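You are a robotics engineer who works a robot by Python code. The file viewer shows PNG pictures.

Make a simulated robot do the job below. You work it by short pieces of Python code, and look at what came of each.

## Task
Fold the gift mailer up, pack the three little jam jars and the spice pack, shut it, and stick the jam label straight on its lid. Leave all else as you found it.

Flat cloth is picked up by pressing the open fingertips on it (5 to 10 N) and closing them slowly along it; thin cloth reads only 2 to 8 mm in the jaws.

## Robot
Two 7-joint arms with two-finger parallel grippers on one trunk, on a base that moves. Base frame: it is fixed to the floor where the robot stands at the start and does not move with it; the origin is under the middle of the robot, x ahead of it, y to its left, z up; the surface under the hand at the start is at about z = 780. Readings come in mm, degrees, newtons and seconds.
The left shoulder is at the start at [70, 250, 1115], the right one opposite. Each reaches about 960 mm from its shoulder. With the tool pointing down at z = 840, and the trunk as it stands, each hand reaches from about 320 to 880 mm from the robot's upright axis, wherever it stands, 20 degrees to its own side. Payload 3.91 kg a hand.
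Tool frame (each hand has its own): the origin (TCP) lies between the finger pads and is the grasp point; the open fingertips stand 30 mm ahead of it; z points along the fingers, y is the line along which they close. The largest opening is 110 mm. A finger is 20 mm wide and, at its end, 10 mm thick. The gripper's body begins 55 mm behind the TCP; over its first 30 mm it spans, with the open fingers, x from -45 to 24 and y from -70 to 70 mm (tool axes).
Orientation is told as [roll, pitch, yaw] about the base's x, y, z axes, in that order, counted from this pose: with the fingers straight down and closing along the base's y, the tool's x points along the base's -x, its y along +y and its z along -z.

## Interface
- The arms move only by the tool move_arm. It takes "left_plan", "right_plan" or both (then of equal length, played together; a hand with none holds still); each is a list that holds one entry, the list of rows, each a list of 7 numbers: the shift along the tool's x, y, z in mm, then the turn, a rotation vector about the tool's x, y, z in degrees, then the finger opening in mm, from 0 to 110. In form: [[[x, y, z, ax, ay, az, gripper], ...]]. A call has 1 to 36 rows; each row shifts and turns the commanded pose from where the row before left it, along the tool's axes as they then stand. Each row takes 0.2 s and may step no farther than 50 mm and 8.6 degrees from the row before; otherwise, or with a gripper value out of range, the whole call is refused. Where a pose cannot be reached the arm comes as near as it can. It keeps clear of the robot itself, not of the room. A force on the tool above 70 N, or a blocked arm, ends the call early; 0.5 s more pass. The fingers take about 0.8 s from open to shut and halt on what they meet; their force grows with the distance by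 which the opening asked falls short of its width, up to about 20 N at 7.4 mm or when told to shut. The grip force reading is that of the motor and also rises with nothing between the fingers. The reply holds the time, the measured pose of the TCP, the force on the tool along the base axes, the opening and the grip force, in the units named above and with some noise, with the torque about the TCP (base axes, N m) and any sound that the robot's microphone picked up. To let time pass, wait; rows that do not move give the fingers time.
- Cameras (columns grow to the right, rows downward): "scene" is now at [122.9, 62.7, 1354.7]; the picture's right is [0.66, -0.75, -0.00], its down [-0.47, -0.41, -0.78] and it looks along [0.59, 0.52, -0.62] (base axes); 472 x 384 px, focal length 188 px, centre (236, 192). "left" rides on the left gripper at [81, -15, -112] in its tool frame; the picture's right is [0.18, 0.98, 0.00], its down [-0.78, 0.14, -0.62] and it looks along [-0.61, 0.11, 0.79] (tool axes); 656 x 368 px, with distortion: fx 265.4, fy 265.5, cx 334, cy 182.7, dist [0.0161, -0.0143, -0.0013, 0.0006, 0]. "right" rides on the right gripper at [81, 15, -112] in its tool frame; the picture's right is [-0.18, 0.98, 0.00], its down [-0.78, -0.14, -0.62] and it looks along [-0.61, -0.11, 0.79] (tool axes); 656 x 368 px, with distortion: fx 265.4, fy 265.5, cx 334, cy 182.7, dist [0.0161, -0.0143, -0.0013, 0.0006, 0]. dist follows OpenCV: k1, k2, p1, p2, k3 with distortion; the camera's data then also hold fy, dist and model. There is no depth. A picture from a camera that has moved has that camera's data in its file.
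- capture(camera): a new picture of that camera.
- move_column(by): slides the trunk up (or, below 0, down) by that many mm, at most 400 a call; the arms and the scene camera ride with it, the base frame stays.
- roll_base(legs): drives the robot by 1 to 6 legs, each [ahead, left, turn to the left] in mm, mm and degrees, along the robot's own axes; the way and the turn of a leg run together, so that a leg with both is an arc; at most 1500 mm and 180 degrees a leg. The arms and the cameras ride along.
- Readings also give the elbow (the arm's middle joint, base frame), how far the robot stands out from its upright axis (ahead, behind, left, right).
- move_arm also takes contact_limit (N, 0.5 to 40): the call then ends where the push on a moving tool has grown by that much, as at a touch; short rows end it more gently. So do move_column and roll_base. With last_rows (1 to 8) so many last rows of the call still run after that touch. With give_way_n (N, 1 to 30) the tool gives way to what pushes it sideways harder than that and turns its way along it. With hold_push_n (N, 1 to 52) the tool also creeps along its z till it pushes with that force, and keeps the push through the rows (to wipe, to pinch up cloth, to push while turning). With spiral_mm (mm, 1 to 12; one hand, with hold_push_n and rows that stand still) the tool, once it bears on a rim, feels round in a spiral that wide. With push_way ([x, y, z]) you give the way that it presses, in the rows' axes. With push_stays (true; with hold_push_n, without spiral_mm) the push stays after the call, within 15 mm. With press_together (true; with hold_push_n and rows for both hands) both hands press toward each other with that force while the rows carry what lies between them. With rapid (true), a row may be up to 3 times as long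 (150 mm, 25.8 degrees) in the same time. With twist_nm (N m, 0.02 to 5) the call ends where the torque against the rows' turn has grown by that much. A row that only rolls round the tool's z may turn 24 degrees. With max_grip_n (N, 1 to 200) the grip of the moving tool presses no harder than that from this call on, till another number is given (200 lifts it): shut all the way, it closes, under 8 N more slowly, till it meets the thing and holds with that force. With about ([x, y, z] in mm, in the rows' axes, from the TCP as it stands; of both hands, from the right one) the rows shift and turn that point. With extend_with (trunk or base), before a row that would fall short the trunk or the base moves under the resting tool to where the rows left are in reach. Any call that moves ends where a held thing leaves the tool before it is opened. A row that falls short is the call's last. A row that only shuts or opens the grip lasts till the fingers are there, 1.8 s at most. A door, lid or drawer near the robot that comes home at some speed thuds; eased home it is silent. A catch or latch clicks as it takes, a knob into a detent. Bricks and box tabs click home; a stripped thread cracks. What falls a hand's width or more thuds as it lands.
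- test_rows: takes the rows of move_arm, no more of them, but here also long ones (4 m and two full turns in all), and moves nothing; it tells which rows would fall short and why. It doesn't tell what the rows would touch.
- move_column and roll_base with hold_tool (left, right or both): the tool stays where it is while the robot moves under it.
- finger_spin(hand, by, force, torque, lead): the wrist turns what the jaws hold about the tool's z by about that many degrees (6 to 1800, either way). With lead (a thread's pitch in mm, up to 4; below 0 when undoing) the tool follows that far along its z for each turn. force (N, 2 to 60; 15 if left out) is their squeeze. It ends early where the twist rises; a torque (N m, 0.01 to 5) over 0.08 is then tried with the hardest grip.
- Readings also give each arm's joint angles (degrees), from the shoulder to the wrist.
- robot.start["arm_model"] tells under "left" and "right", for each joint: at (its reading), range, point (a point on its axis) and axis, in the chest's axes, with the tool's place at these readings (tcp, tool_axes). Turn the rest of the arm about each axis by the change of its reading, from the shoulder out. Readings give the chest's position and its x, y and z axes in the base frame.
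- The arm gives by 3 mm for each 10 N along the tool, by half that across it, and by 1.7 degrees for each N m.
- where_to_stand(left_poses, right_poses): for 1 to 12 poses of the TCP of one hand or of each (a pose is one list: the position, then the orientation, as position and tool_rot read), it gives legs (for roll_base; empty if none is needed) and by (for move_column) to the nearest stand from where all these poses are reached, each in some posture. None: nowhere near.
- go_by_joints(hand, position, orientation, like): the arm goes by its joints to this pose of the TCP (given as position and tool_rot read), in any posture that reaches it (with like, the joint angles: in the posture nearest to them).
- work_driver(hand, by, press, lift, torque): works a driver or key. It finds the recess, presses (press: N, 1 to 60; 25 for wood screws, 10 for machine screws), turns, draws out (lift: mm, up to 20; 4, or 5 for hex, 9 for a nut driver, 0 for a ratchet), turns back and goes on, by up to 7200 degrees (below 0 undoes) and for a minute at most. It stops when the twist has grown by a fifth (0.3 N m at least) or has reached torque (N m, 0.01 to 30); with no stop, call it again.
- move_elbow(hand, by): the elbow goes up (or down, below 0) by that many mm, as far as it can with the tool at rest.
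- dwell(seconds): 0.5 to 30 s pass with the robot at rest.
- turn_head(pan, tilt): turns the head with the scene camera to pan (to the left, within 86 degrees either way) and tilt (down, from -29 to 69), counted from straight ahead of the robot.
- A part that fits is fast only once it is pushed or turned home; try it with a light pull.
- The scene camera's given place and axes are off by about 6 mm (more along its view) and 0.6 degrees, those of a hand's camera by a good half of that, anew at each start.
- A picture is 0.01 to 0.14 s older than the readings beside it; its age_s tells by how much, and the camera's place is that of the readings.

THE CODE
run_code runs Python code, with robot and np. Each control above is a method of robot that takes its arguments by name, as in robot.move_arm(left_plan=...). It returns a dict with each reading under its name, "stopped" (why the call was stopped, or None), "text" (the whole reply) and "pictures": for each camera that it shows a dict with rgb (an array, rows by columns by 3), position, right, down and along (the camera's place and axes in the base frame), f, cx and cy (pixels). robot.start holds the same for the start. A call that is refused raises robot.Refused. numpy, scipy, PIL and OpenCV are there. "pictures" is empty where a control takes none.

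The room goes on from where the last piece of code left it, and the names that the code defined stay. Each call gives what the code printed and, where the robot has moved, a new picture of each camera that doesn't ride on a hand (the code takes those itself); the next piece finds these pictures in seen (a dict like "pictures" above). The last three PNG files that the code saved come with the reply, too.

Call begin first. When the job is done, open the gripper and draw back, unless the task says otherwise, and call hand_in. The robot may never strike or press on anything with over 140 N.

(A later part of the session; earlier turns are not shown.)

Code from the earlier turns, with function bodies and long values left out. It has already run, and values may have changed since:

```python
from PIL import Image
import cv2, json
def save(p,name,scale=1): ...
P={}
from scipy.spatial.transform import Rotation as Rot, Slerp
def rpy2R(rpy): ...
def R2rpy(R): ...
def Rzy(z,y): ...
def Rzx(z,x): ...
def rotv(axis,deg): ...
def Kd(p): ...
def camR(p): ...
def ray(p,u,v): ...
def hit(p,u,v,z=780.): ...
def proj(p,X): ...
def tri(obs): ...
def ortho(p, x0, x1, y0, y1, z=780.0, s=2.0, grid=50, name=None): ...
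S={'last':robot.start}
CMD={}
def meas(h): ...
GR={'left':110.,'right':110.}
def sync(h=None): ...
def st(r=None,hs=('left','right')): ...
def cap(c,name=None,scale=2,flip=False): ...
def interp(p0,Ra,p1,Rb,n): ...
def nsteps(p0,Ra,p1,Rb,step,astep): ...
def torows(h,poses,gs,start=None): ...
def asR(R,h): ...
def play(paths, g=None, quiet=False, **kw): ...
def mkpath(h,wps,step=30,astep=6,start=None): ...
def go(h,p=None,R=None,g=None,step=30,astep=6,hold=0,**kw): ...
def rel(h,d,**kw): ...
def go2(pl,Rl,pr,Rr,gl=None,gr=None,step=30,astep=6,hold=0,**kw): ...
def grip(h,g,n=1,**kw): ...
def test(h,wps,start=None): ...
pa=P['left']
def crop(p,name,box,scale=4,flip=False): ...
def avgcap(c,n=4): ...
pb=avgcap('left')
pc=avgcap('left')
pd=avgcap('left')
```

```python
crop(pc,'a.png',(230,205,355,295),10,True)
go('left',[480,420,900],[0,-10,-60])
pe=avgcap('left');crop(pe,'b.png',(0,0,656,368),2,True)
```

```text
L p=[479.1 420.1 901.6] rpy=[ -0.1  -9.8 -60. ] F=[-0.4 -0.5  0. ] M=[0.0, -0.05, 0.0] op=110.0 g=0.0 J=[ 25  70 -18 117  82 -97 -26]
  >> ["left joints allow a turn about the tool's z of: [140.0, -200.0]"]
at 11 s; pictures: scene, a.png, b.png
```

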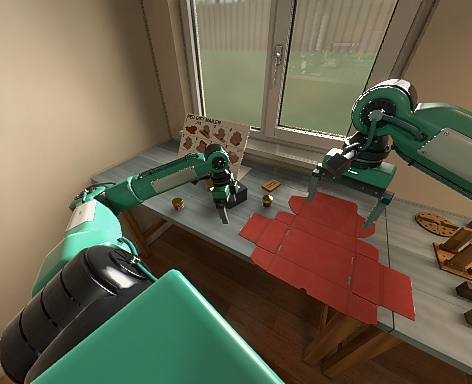

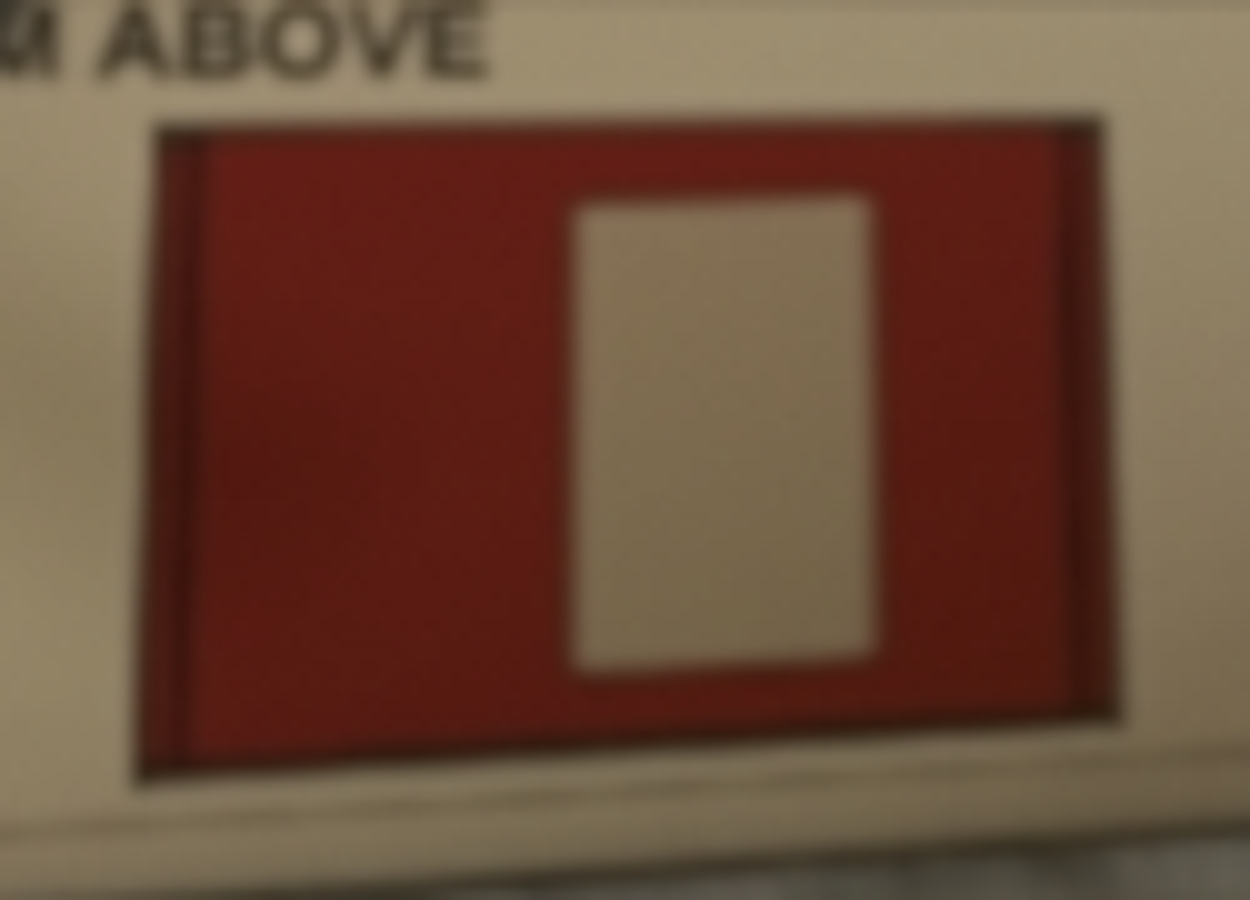

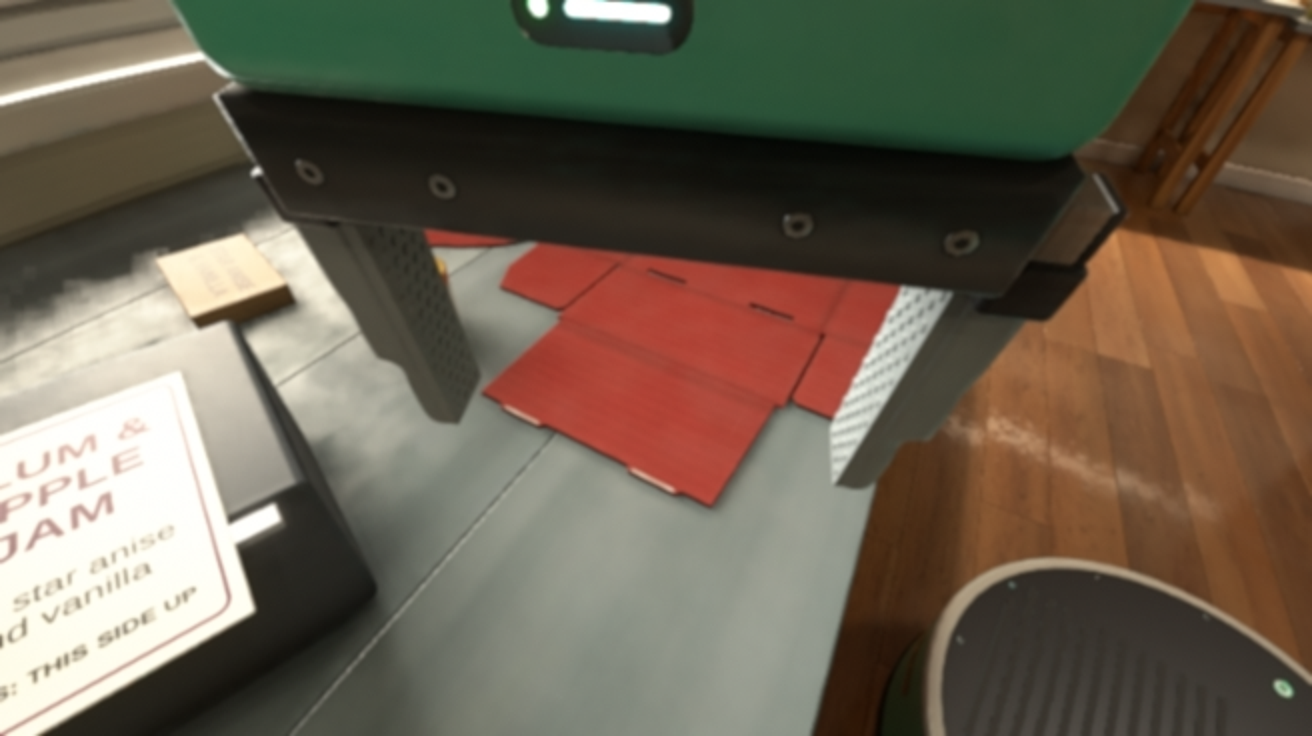

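```python
def und(p,pts):
    K,d=Kd(p);return cv2.undistortPoints(np.array(pts,float).reshape(-1,1,2),K,d).reshape(-1,2)
def c2(pts): return [(656-(230+x/10)-0.5,368-(205+y/10)-0.5) for x,y in pts]
box=und(pc,c2([(153,122),(1104,114),(1124,722),(131,789)]));lab=und(pc,c2([(574,203),(872,194),(878,658),(571,674)]))
H=cv2.getPerspectiveTransform(box.astype(np.float32),np.float32([[-118,77],[118,77],[118,-77],[-118,-77]]))
print(cv2.perspectiveTransform(lab.reshape(-1,1,2),H).reshape(-1,2))
go2([430,420,1020],[0,0,-10],None,None)
r=robot.roll_base(legs=[[0,0,9]]);S['last']=r;st();sync();print(r['robot x, y, heading'],r['stands out'],r['chest position'])
r=robot.turn_head(pan=0,tilt=45);S['last']=r
cap('scene','a.png',2.5)
```

```text
[[-18.6  55.8]
 [ 56.1  56.9]
 [ 55.7 -57.9]
 [-18.9 -57.4]]
L p=[ 429.   420.9 1021. ] rpy=[  0.1  -0.3 -10.1] F=[-0.9 -0.2  0.6] M=[-0.04, 0.01, 0.02] op=110.0 g=0.0 J=[  55   77  -34  123   95 -112   33]
R p=[ 491.    95.8 1094.9] rpy=[-0.1  0.1  0. ] F=[ 0.  -0.4  0.6] M=[-0.04, 0.02, 0.01] op=110.0 g=0.0 J=[ 97   4 -73  92 -82 108 -90]
  >> ["left joints allow a turn about the tool's z of: [200.0, -140.0]", "right joints allow a turn about the tool's z of: [310.0, -80.0]"]
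L p=[ 357.   482.7 1021.5] rpy=[-0.1 -0.2 -1.1] F=[ 0.5  0.7 -0.5] M=[-0.02, 0.01, 0.01] op=110.0 g=0.1 J=[  55   77  -34  123   95 -112   33]
R p=[ 468.9  172.3 1095.8] rpy=[-0.1  0.1  9.1] F=[ 0.   0.4 -0.1] M=[-0.01, -0.02, -0.02] op=110.0 g=0.0 J=[ 97   4 -73  92 -82 108 -90]
[1.0, 0.1, 9.1] [545.0, 290.0, 721.0, 322.0] [4.5, 2.6, 1115.1]
at 17 s; pictures: scene, a.png
```

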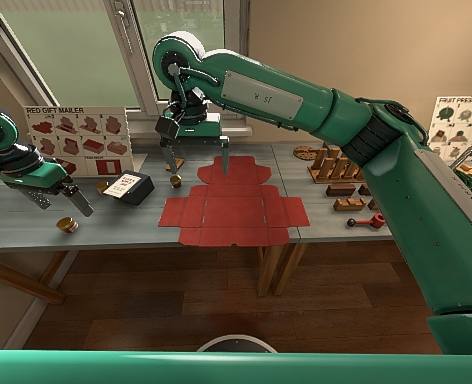

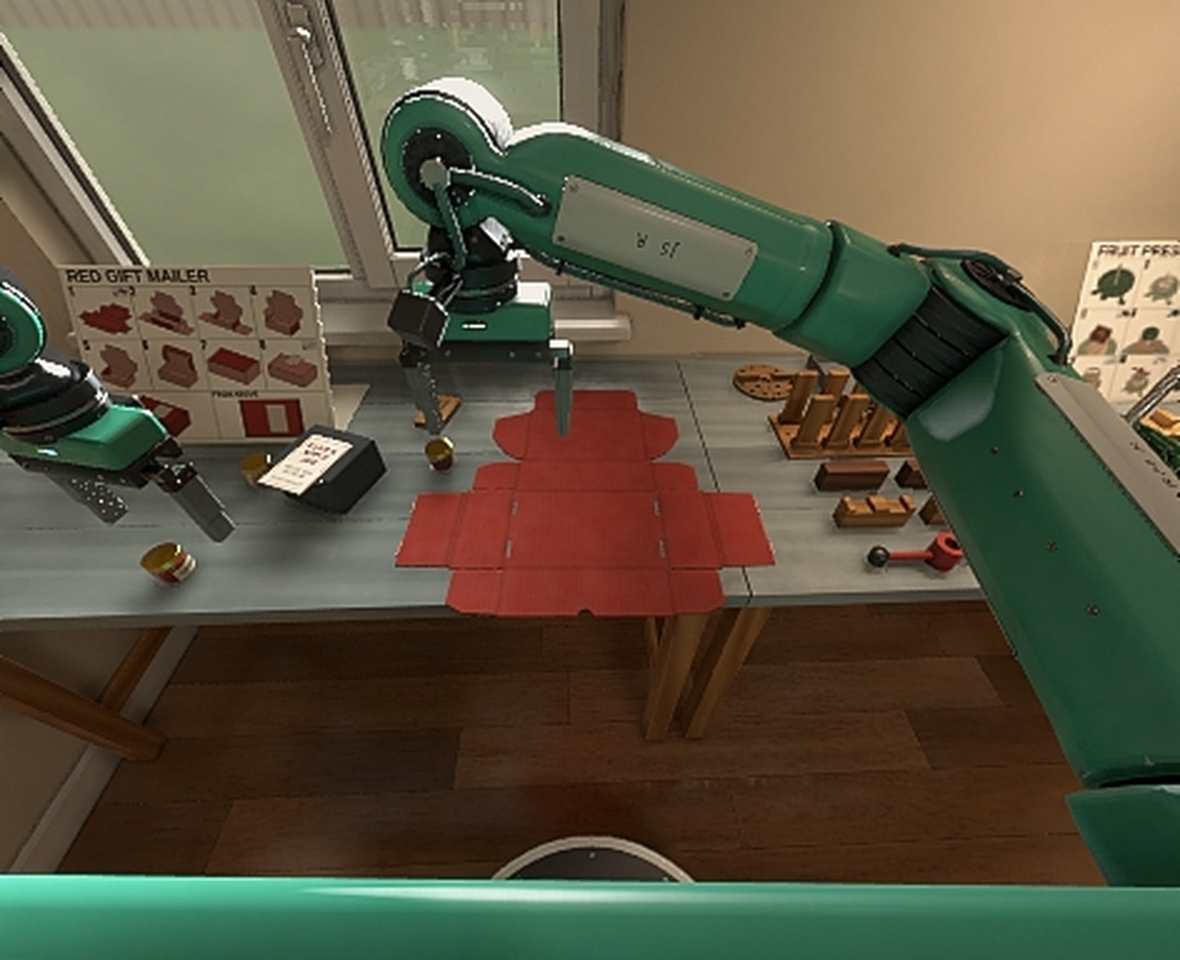

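```python
W=rotv([0,0,1],9.0)   # work -> base
def conv(r):
    if r.get('_w'): return r
    r=dict(r);r['_w']=True
    for h in ['left','right']:
        for k in ['_position','_contact_force','_moment','_elbow']:
            if h+k in r: r[h+k]=W.T@np.array(r[h+k],float)
        if h+'_tool_rot' in r: r[h+'_tool_rot']=R2rpy(W.T@rpy2R(r[h+'_tool_rot']))
    r['pictures']={c:convp(p) for c,p in r.get('pictures',{}).items()}
    return r
def convp(p):
    p=dict(p)
    for k in ['position','right','down','along']: p[k]=W.T@np.array(p[k],float)
    return p
class RB:
    def __getattr__(self,n):
        f=getattr(_robot,n)
        if n in('start','Refused'): return f
        def g(*a,**k):
            r=conv(f(*a,**k))
            if 'left_position' in r and 'right_position' in r: S['last']=r
            return r
        return g
_robot=robot
rb=RB()
def cap(c,name=None,scale=2,flip=None,n=1):
    ps=[rb.capture(camera=c)['pictures'][c] for i in range(n)]
    p=dict(ps[-1])
    if n>1:
        p['rgb']=np.mean([q['rgb'].astype(float) for q in ps],0).round().astype(np.uint8)
        for k in ['position','right','down','along']: p[k]=np.mean([q[k] for q in ps],0)
    P[c]=p
    if name:
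        im=Image.fromarray(p['rgb']);im=im.resize((int(im.width*scale),int(im.height*scale)),Image.LANCZOS)
        if flip or (flip is None and c!='scene' and p['down'][2]>0): im=im.rotate(180)
        im.save(name)
    return p
def st(r=None,hs=('left','right')):
    r=r or S['last']
    for h in hs:
        print(f"{h[0].upper()} p={np.array(r[h+'_position'])} rpy={np.array(r[h+'_tool_rot'])} F={np.array(r[h+'_contact_force'])} M={[round(float(x),2) for x in r[h+'_moment']]} op={r[h+'_opening']} g={r[h+'_grip_force']} J={np.array(r[h+'_joint angles']).round().astype(int)}")
    if r.get('stopped'): print('STOPPED:',r['stopped'])
    extra=[l for l in r['text'].split('\n') if l.split(':')[0] not in _robot.start.keys() and not l.startswith('at ') and 'joints allow a turn' not in l]
    if extra: print('  >>',extra)
def play(paths,g=None,quiet=False,**kw):
    n=max(len(v) for v in paths.values());g=g or {}
    paths={h:v+[v[-1]]*(n-len(v)) for h,v in paths.items()}
    for i in range(0,n,36):
        a={};gl={}
        for h,v in paths.items():
            gg=g.get(h,GR[h]);seg=v[i:i+36]
            gs=list(gg[i:i+36]) if hasattr(gg,'__len__') else [gg]*len(seg)
            a[h+'_plan']=[torows(h,seg,gs)];gl[h]=gs[-1]
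        r=rb.move_arm(**a,**kw)
        for h,v in paths.items():
            GR[h]=gl[h];CMD[h]=v[min(i+36,n)-1]
        if r['stopped'] or 'hold_push_n' in kw or 'give_way_n' in kw:
            for h in paths: sync(h)
            break
        if i+36<n and 'sound' in r['text']: st(r,[])
    if not quiet or r['stopped']: st(r,list(paths))
    elif 'sound' in r['text'] or 'short' in r['text']: st(r,[])
    for h in paths:
        e=meas(h)[0]-CMD[h][0];ea=np.degrees(Rot.from_matrix(meas(h)[1].T@CMD[h][1]).magnitude())
        if np.linalg.norm(e)>4 or ea>1.5: print('  !! dev',h,e,round(ea,1))
    return r
def gbj(h,p,R,like=None):
    R=asR(R,h);k={} if like is None else {'like':[float(x) for x in like]}
    r=rb.go_by_joints(hand=h,position=[float(x) for x in W@np.array(p,float)],orientation=[float(x) for x in R2rpy(W@R)],**k);sync(h);st(r,[h]);return r
r=rb.dwell(seconds=0.5);print(r['text']);sync();st()
go2([480,200,1000],[0,20,0],[480,-200,1000],[0,20,0])
pL=cap('left',n=3);pR=cap('right',n=3)
ortho(pL,400,1000,-100,450,s=2,name='a.png');ortho(pR,400,1000,-400,150,s=2,name='b.png')
```

```text
t: 17.1
left_position: [358.2, 483.3, 1021.3]
left_tool_rot: [0.0, -0.2, -1.1]
left_contact_force: [0.1, 0.3, 0.6]
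left_mean force: [-0.15, -0.41, 0.24]
left_moment: [0.0, 0.04, -0.02]
left_opening: 110.0
left_grip_force: 0.0
left_joint angles: [55.3, 77.1, -34.3, 122.9, 95.3, -111.9, 32.9]
left_elbow: [58.6, 655.6, 1070.6]
right_position: [470.1, 171.4, 1095.5]
right_tool_rot: [-0.1, 0.1, 9.0]
right_contact_force: [0.1, -0.8, -0.4]
right_mean force: [0.06, 0.05, -0.01]
right_moment: [-0.01, 0.02, 0.01]
right_opening: 110.0
right_grip_force: 0.1
right_joint angles: [97.4, 4.0, -72.6, 91.6, -81.9, 107.6, -90.1]
right_elbow: [499.8, -184.2, 1173.6]
trunk travel left (down, up): [-551.0, 389.0]
robot x, y, heading: [1.0, 0.1, 9.0]
stands out: [546.0, 290.0, 720.0, 323.0]
chest position: [4.8, 2.2, 1115.0]
chest axes: [[0.9876, 0.1568, -0.0034], [-0.1568, 0.9876, -0.0019], [0.0031, 0.0024, 1.0]]
head pan, tilt: [0.0, 44.9]
L p=[ 429.4  421.3 1021.3] rpy=[ -0.   -0.2 -10.1] F=[0.1 0.3 0.6] M=[0.01, 0.04, -0.02] op=110.0 g=0.0 J=[  55   77  -34  123   95 -112   33]
R p=[ 491.1   95.7 1095.5] rpy=[-0.1  0.1 -0. ] F=[-0.  -0.8 -0.4] M=[-0.01, 0.02, 0.01] op=110.0 g=0.1 J=[ 97   4 -73  92 -82 108 -90]
  >> ['left_mean force: [-0.15, -0.41, 0.24]', 'right_mean force: [0.06, 0.05, -0.01]']
L p=[480.6 197.3 999.3] rpy=[ 0.1 20.1 -0.1] F=[-0.6  0.6  0.6] M=[0.03, -0.0, -0.03] op=110.0 g=0.1 J=[  96   46  -87  109  115 -104   67]
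R p=[ 479.7 -201.7  999.1] rpy=[ 0.1 19.9  0.1] F=[ 0.4 -0.8 -0.8] M=[-0.04, 0.04, -0.02] op=110.0 g=0.0 J=[  96   46  -87  110  -65  104 -113]
at 20 s; pictures: scene, a.png, b.png
```

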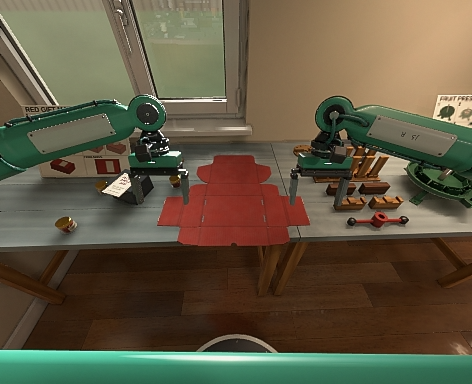

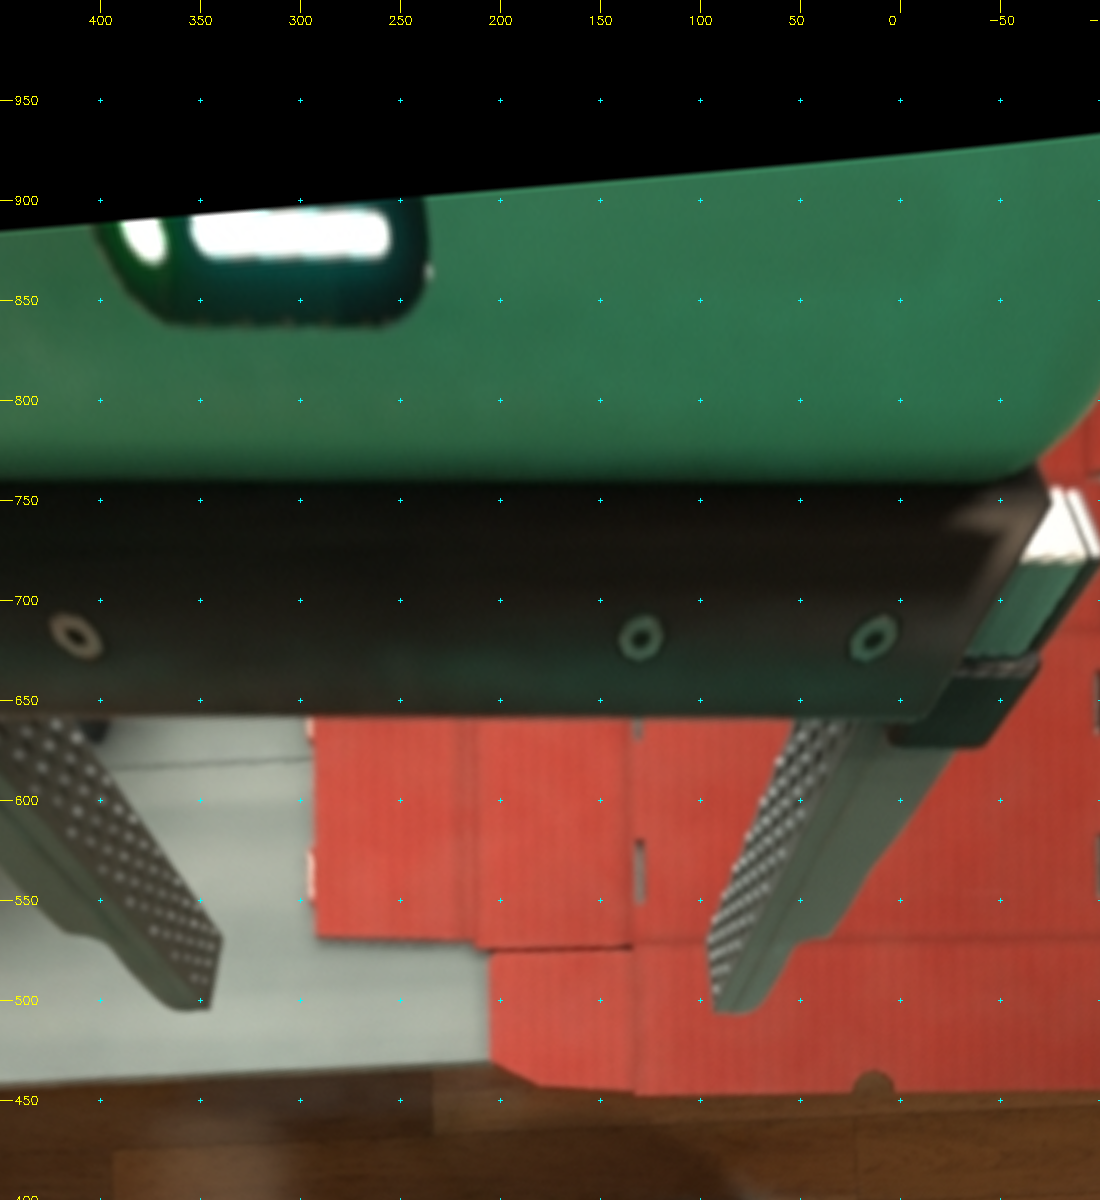

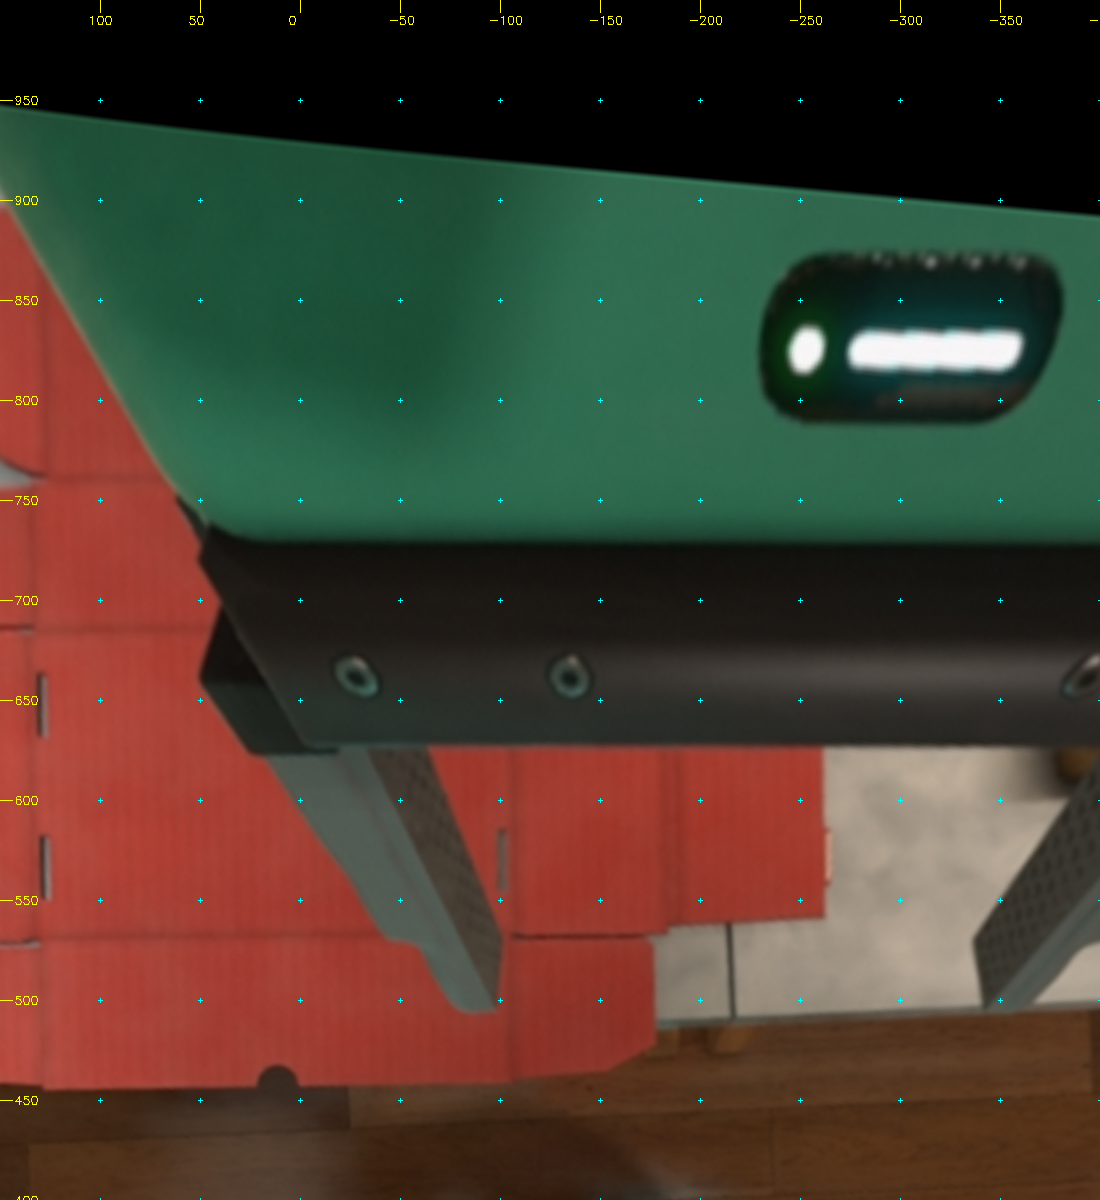

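```python
go2([680,130,1020],[0,10,0],[680,-130,1020],[0,10,0])
pL2=cap('left',n=3);pR2=cap('right',n=3)
ortho(pL2,440,900,-150,450,s=2,name='a.png');ortho(pR2,440,900,-350,250,s=2,name='b.png')
go2([520,330,1020],[0,0,0],[800,0,1020],[0,-5,0])
pR3=cap('right',n=3);ortho(pR3,650,1100,-250,400,s=2,name='c.png')
```

```text
L p=[ 680.4  128.6 1018.4] rpy=[ 0.2 10.  -0.1] F=[ 0.4 -1.  -0.5] M=[-0.01, 0.01, 0.03] op=110.0 g=0.2 J=[  97   22  -88   69  102 -104   48]
R p=[ 680.1 -129.2 1017.2] rpy=[ 0.2 10.1  0.1] F=[-0.1  0.   0.5] M=[0.01, -0.01, 0.01] op=110.0 g=0.0 J=[  97   23  -88   70  -78  104 -131]
L p=[ 520.5  328.3 1020.1] rpy=[ 0.   0.  -0.1] F=[0.6 0.  0.4] M=[0.01, -0.01, 0.01] op=110.0 g=0.1 J=[ 100   62  -86  112   99 -100   50]
R p=[ 800.8   -0.3 1020.2] rpy=[-0.  -5.   0.1] F=[-0.4 -0.4  0.8] M=[0.02, 0.01, 0.02] op=110.0 g=0.0 J=[  98   -5  -90   28  -88   92 -146]
at 26 s; pictures: scene, a.png, b.png, c.png
```

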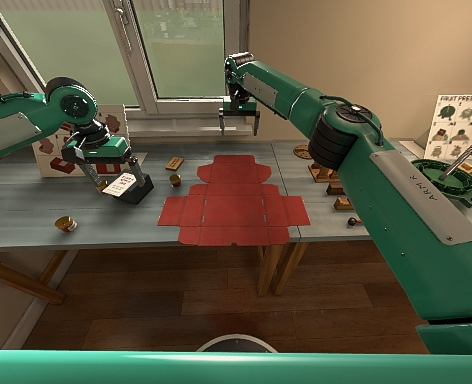

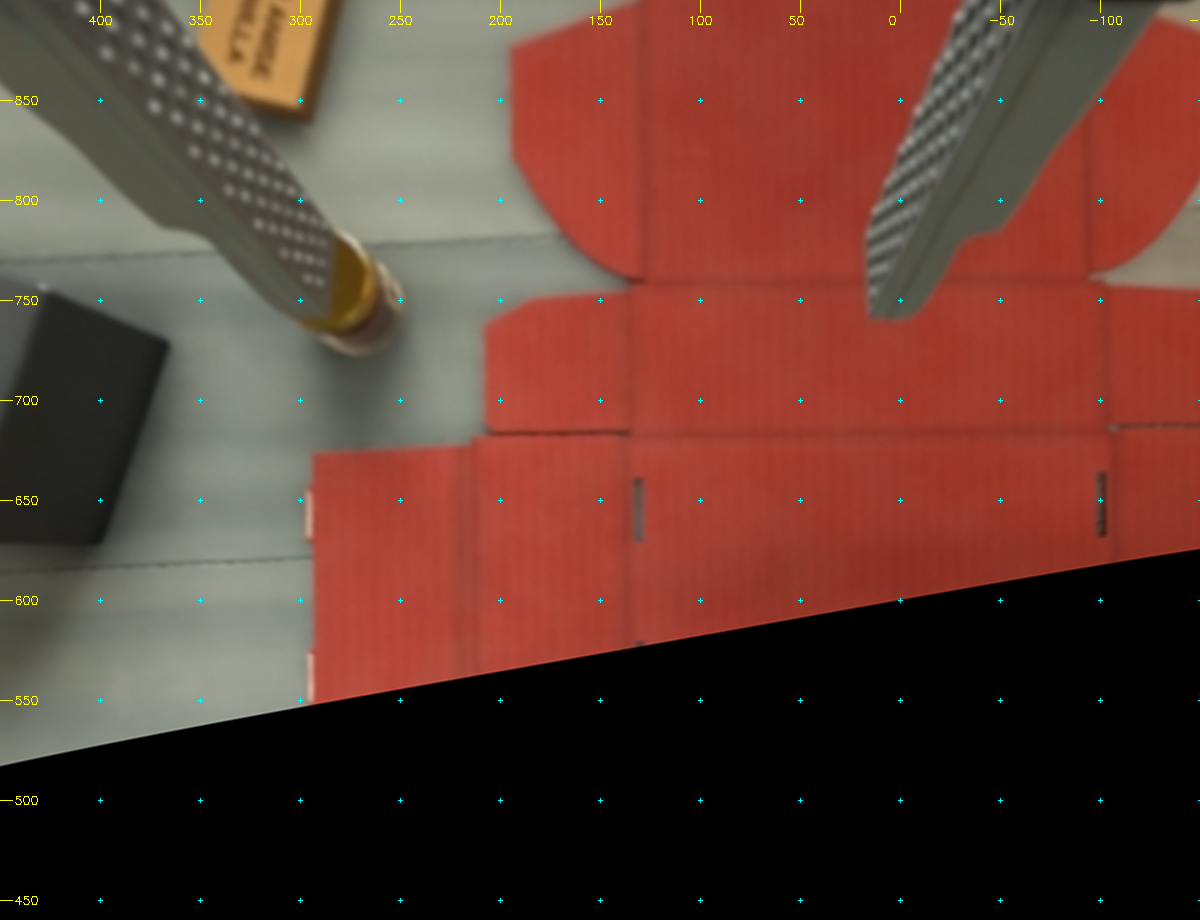

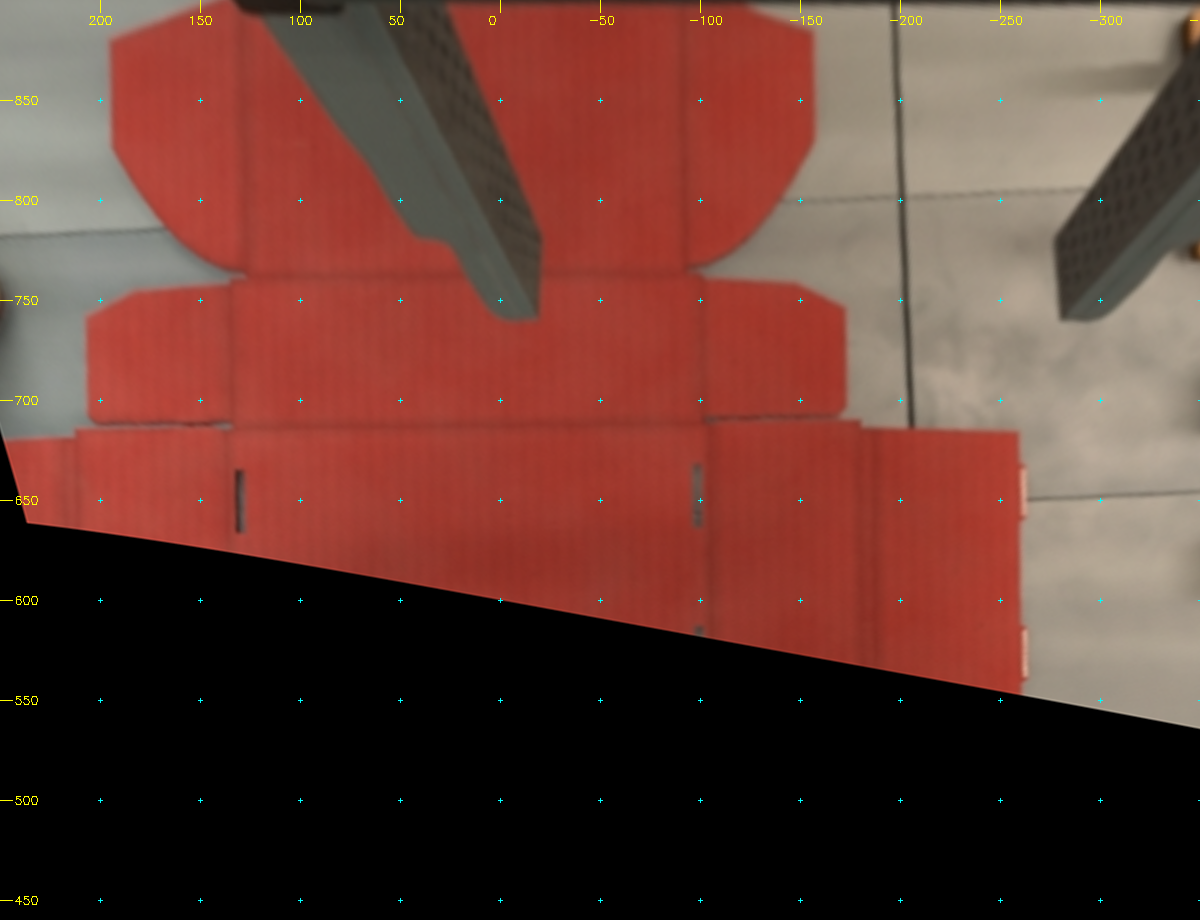

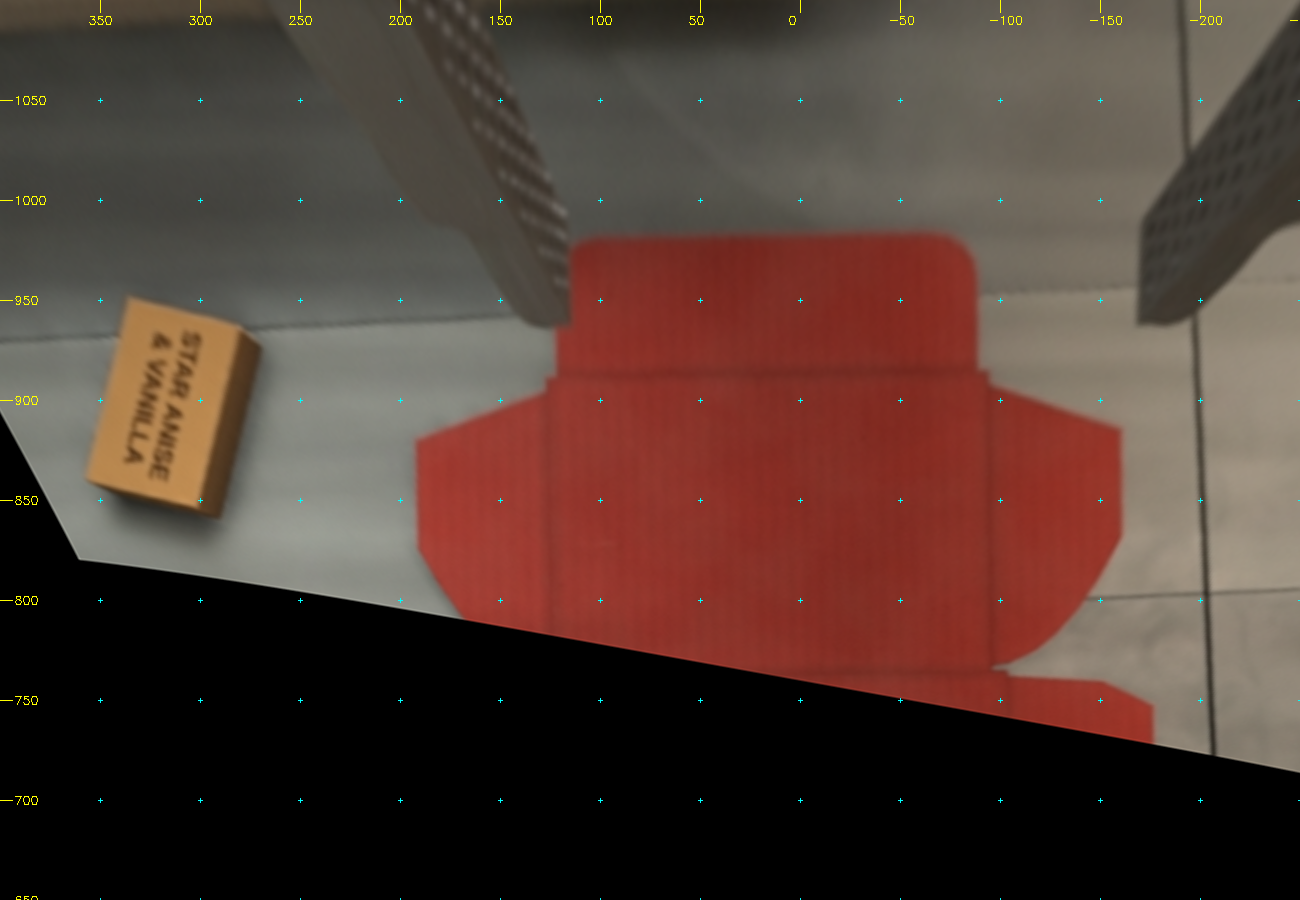

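```python
go2([520,200,980],[0,-35,-90],[520,-40,940],[0,0,90],gr=0)
cap('left','a.png',2.5,n=2)
go('right',[520,-10,940],[0,0,0],g=30,hold=3)
cap('left','b.png',2.5,n=2)
```

```text
L p=[519.3 230.5 988.9] rpy=[ -6.  -26.9 -65. ] F=[ 0.1  0.7 -0.2] M=[-0.03, -0.02, 0.0] op=110.0 g=0.0 J=[ 90  64 -81 117 105 -73 -14]
R p=[604.1 -27.9 963. ] rpy=[-0.8 -1.5 62.2] F=[-0.5  0.3 -0.7] M=[-0.0, -0.02, -0.02] op=0.0 g=15.6 J=[  92   21  -85   91  -89   94 -172]
  >> ['right hand out of reach, approached as far as the arm can: row 12 (row 12: joint 7 at its end (1 is at the shoulder); short by 17.0 mm and 5.0 degrees)']
  !! dev left [-0.7 30.5  8.9] 23.9
  !! dev right [84.1 12.1 23. ] 27.9
R p=[621.4  -0.9 964.1] rpy=[  1.4  -0.9 -28. ] F=[0.4 0.  0.3] M=[-0.0, -0.02, 0.0] op=30.3 g=0.0 J=[ 92  16 -85  85 -90  95 -83]
  >> ['left_mean force: [-0.15, 0.05, 0.39]', 'right_mean force: [0.15, 0.15, -0.08]']
  !! dev right [101.4   9.1  24.1] 28.0
at 34 s; pictures: scene, a.png, b.png
```

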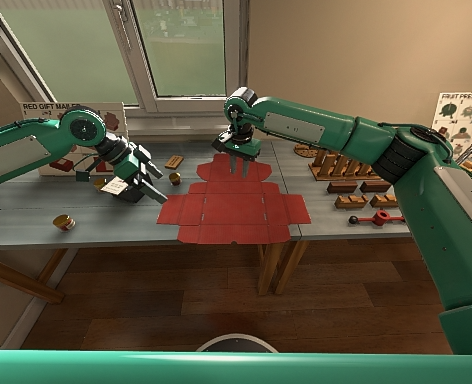

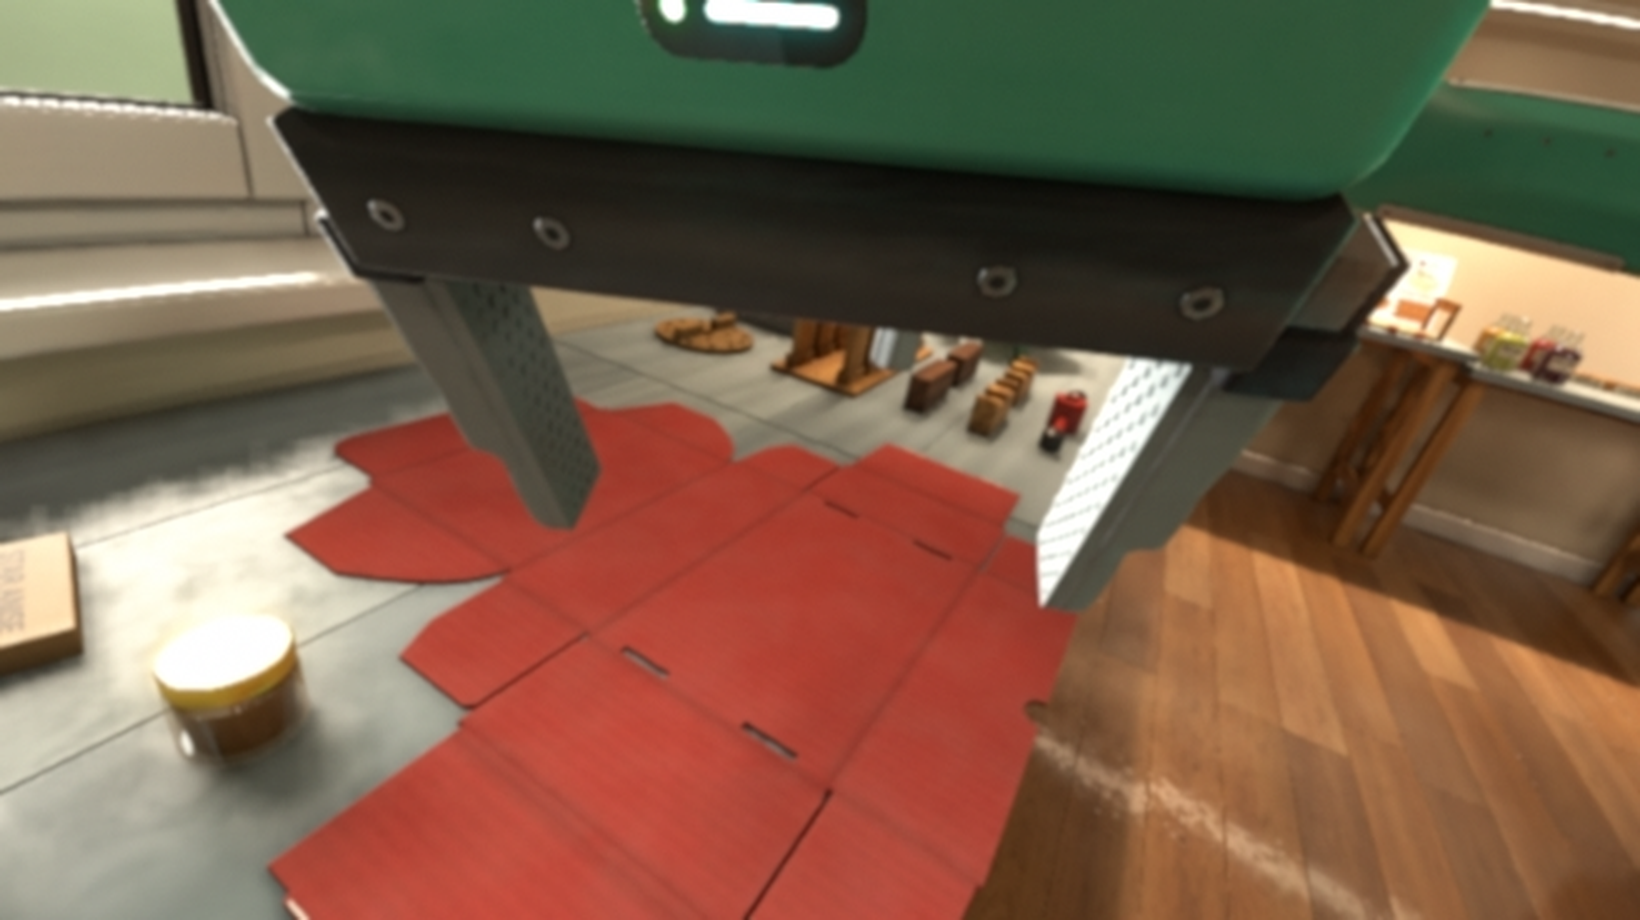

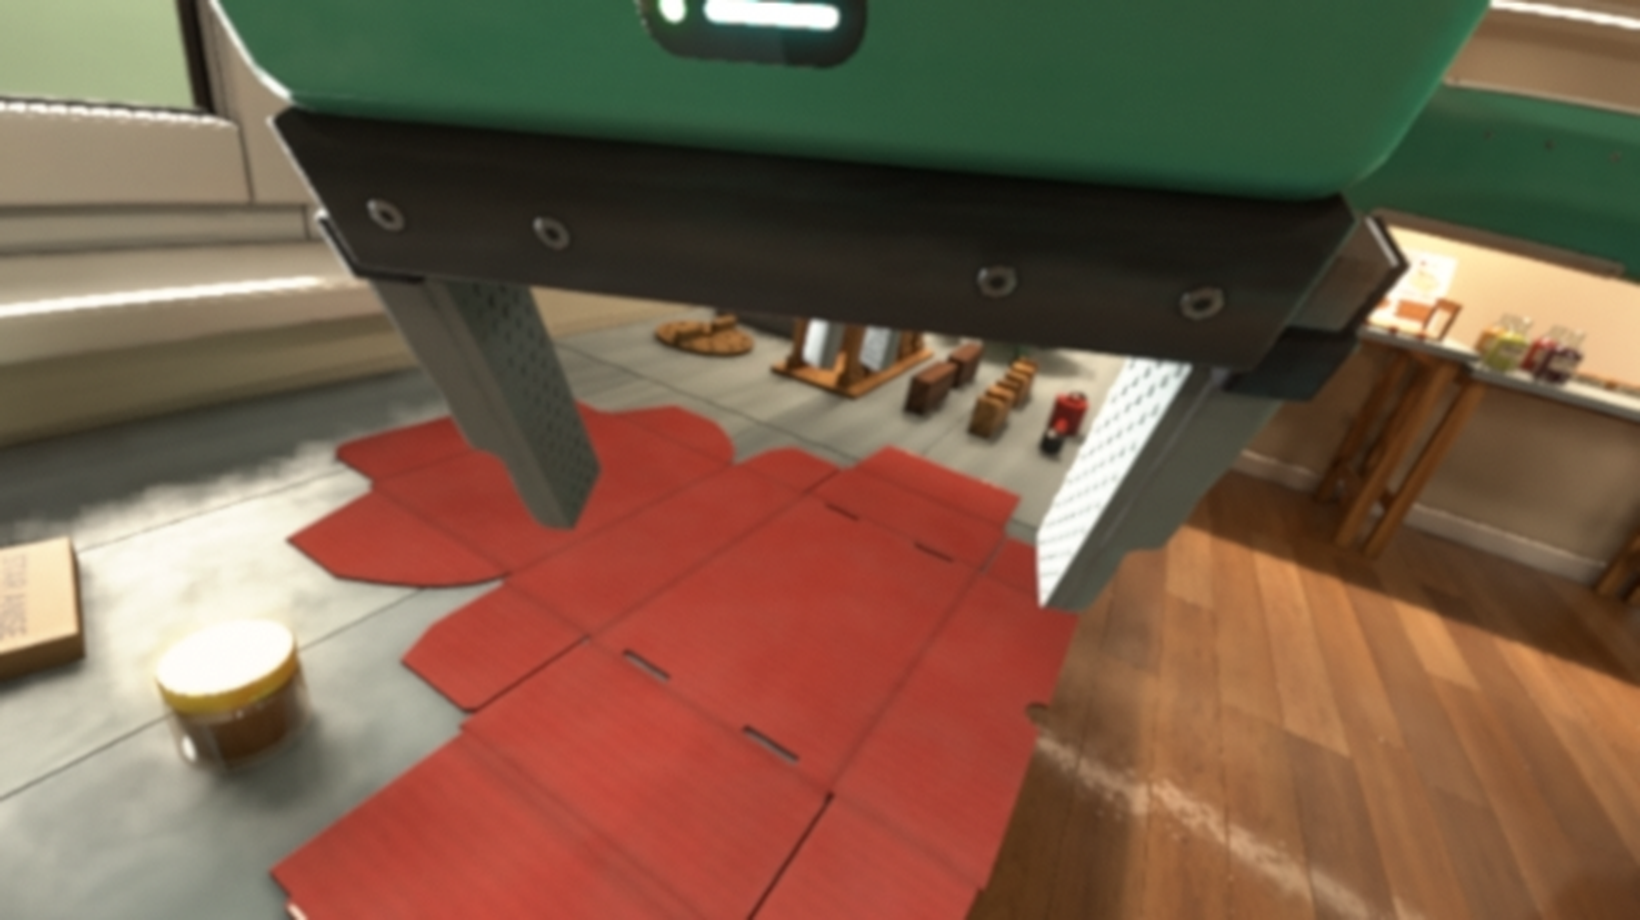

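```python
class Short(Exception): pass
def play(paths,g=None,quiet=False,check=True,**kw):
    n=max(len(v) for v in paths.values());g=g or {}
    paths={h:v+[v[-1]]*(n-len(v)) for h,v in paths.items()}
    for i in range(0,n,36):
        a={};gl={}
        for h,v in paths.items():
            gg=g.get(h,GR[h]);seg=v[i:i+36]
            gs=(list(gg)+[gg[-1]]*n)[i:i+len(seg)] if hasattr(gg,'__len__') else [gg]*len(seg)
            a[h+'_plan']=[torows(h,seg,gs)];gl[h]=gs[-1]
        if check:
            t=_robot.test_rows(**a)['text']
            if 'every row is in reach' not in t: raise Short(t)
        r=rb.move_arm(**a,**kw)
        for h,v in paths.items():
            GR[h]=gl[h];CMD[h]=v[min(i+36,n)-1]
        if 'out of reach' in r['text'] or 'short by' in r['text']:
            for h in paths: sync(h)
            st(r,list(paths));raise Short('fell short')
        if r['stopped'] or 'hold_push_n' in kw or 'give_way_n' in kw:
            for h in paths: sync(h)
            break
        if i+36<n and 'sound' in r['text']: st(r,[])
    if not quiet or r['stopped']: st(r,list(paths))
    elif 'sound' in r['text']: st(r,[])
    for h in paths:
        e=meas(h)[0]-CMD[h][0];ea=np.degrees(Rot.from_matrix(meas(h)[1].T@CMD[h][1]).magnitude())
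        if np.linalg.norm(e)>4 or ea>1.5: print('  !! dev',h,e,round(ea,1))
        if np.linalg.norm(e)>15 or ea>6: sync(h);raise Short('large deviation')
    return r
AM=_robot.start['arm_model']
def chest():
    r=S['last'];return W.T@np.array(r['chest position']),W.T@np.array(r['chest axes']).T
def fk(h,q,ch=None,pts=False):
    m=AM[h];R=np.eye(3);t=np.zeros(3);ps=[]
    for i in range(7):
        a=np.array(m['axis'][i]);c=np.array(m['point'][i]);ps.append(R@c+t)
        Ri=Rot.from_rotvec(a/np.linalg.norm(a)*np.radians(q[i]-m['at'][i])).as_matrix()
        t=t+R@(c-Ri@c);R=R@Ri
    cp,cR=ch or chest()
    p=cp+cR@(R@np.array(m['tcp'])+t);Rt=cR@R@np.array(m['tool_axes']).T
    if pts: return p,Rt,[cp+cR@x for x in ps]
    return p,Rt
rb.dwell(seconds=0.5);sync()
for h in ['left','right']:
    p,R=fk(h,S['last'][h+'_joint angles']);print(p,R2rpy(R),meas(h)[0],R2rpy(meas(h)[1]))
print(S['last']['chest axes'])
go2([520,200,950],[0,-35,-80],[560,0,960],[0,0,0],gr=30)
cap('left','a.png',2.5,n=2)
```

```text
[516.2 229.1 992.1] [ -5.6 -27.  -65.2] [520.1 231.6 989.2] [ -5.8 -27.  -65.1]
[617.5  -3.3 966.6] [  1.6  -1.  -28. ] [621.3  -0.8 964. ] [  1.4  -0.9 -28. ]
[[0.9876, 0.1568, -0.0041], [-0.1568, 0.9876, -0.0012], [0.0038, 0.0018, 1.0]]
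L p=[520.1 198.2 949.8] rpy=[ -0.4 -34.9 -79.9] F=[ 0.3  0.1 -0.4] M=[-0.01, 0.0, -0.03] op=110.0 g=0.1 J=[ 83  63 -81 118 104 -62 -28]
R p=[558.   -0.3 960.6] rpy=[ 0.  -0.2  0.2] F=[ 0.1 -0.4  0.1] M=[0.04, -0.01, -0.04] op=30.3 g=0.0 J=[  91   19  -85   96  -89   95 -102]
at 36 s; pictures: scene, a.png
```

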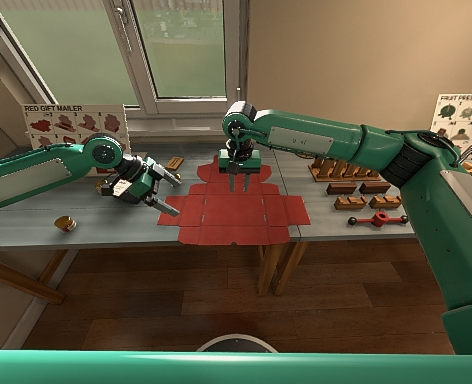

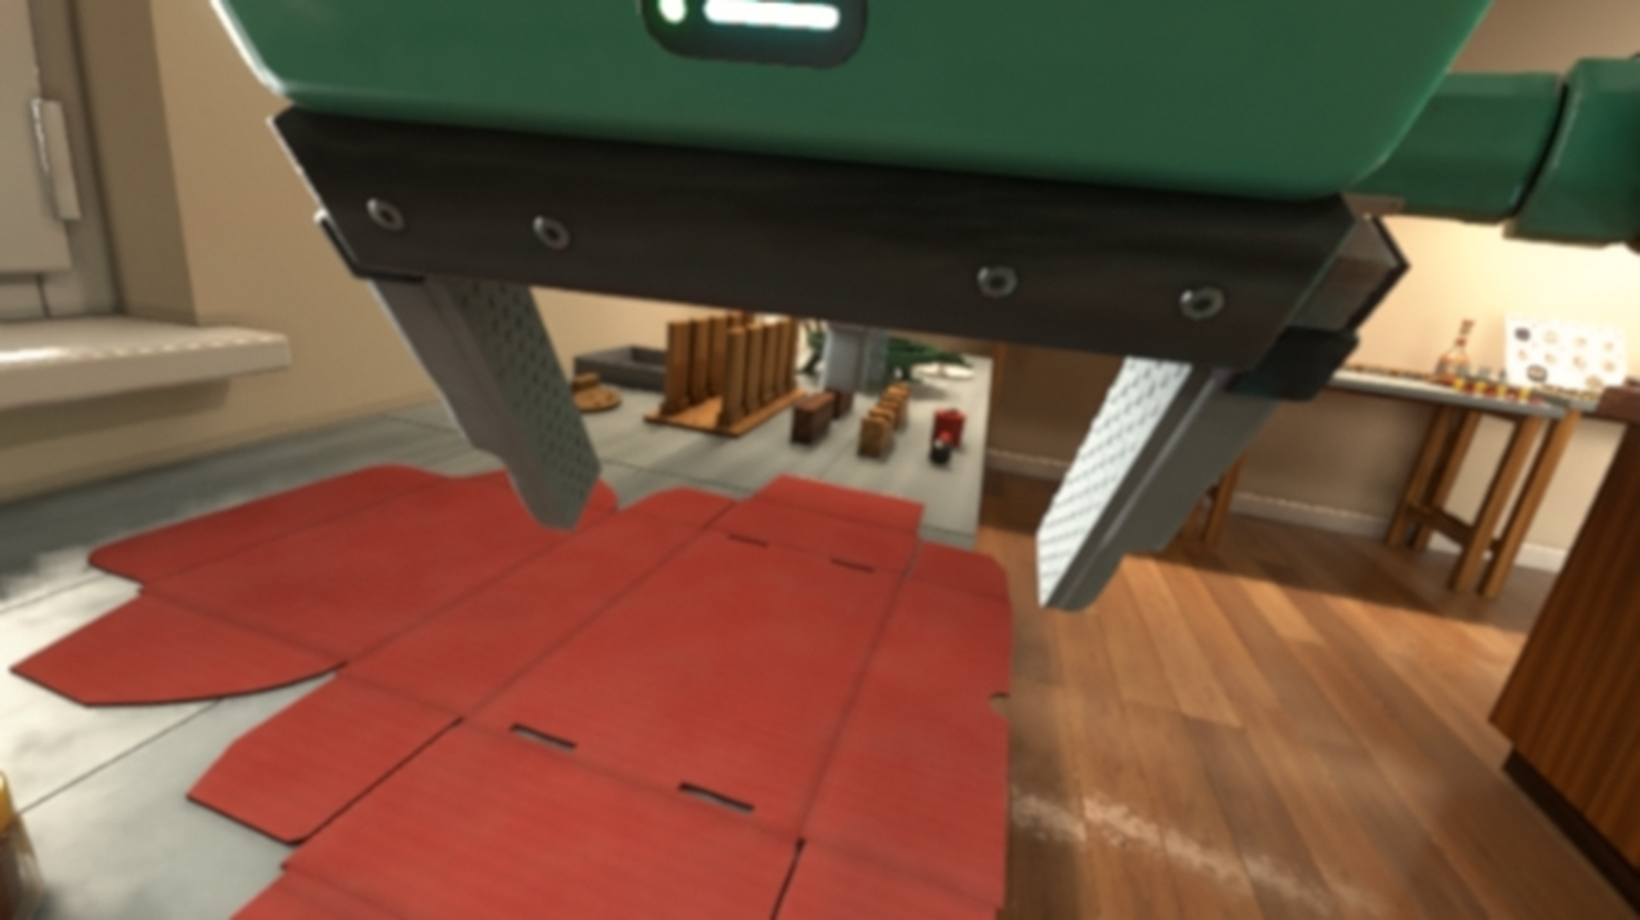

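```python
go2([540,170,1020],[0,-35,-90],[560,0,880],[0,0,0],gr=30)
g1=cap('left','a.png',2.5,n=2);G1=meas('right')
go('right',[560,0,880],[0,0,-90],hold=2)
g2=cap('left','b.png',2.5,n=2);G2=meas('right')
```

```text
L p=[ 538.7  168.5 1019.5] rpy=[ -0.4 -34.8 -89.8] F=[-0.  -0.2 -0.9] M=[0.0, 0.0, -0.02] op=110.0 g=0.1 J=[ 90  55 -79 111 113 -71 -36]
R p=[558.8  -1.1 879.3] rpy=[-0.1 -0.1  0.2] F=[0.  0.3 0.3] M=[0.02, -0.0, 0.0] op=30.3 g=0.1 J=[  85   19  -90   96  -95   89 -103]
R p=[559.5  -1.6 879.9] rpy=[ -0.2   0.3 -90. ] F=[-0.4  0.2  0.2] M=[-0.01, 0.03, -0.01] op=30.3 g=0.1 J=[ 83  19 -87  96 -96  91 -13]
  >> ['left_mean force: [-0.17, -0.13, 0.5]', 'right_mean force: [-0.21, 0.41, 0.19]']
at 40 s; pictures: scene, a.png, b.png
```

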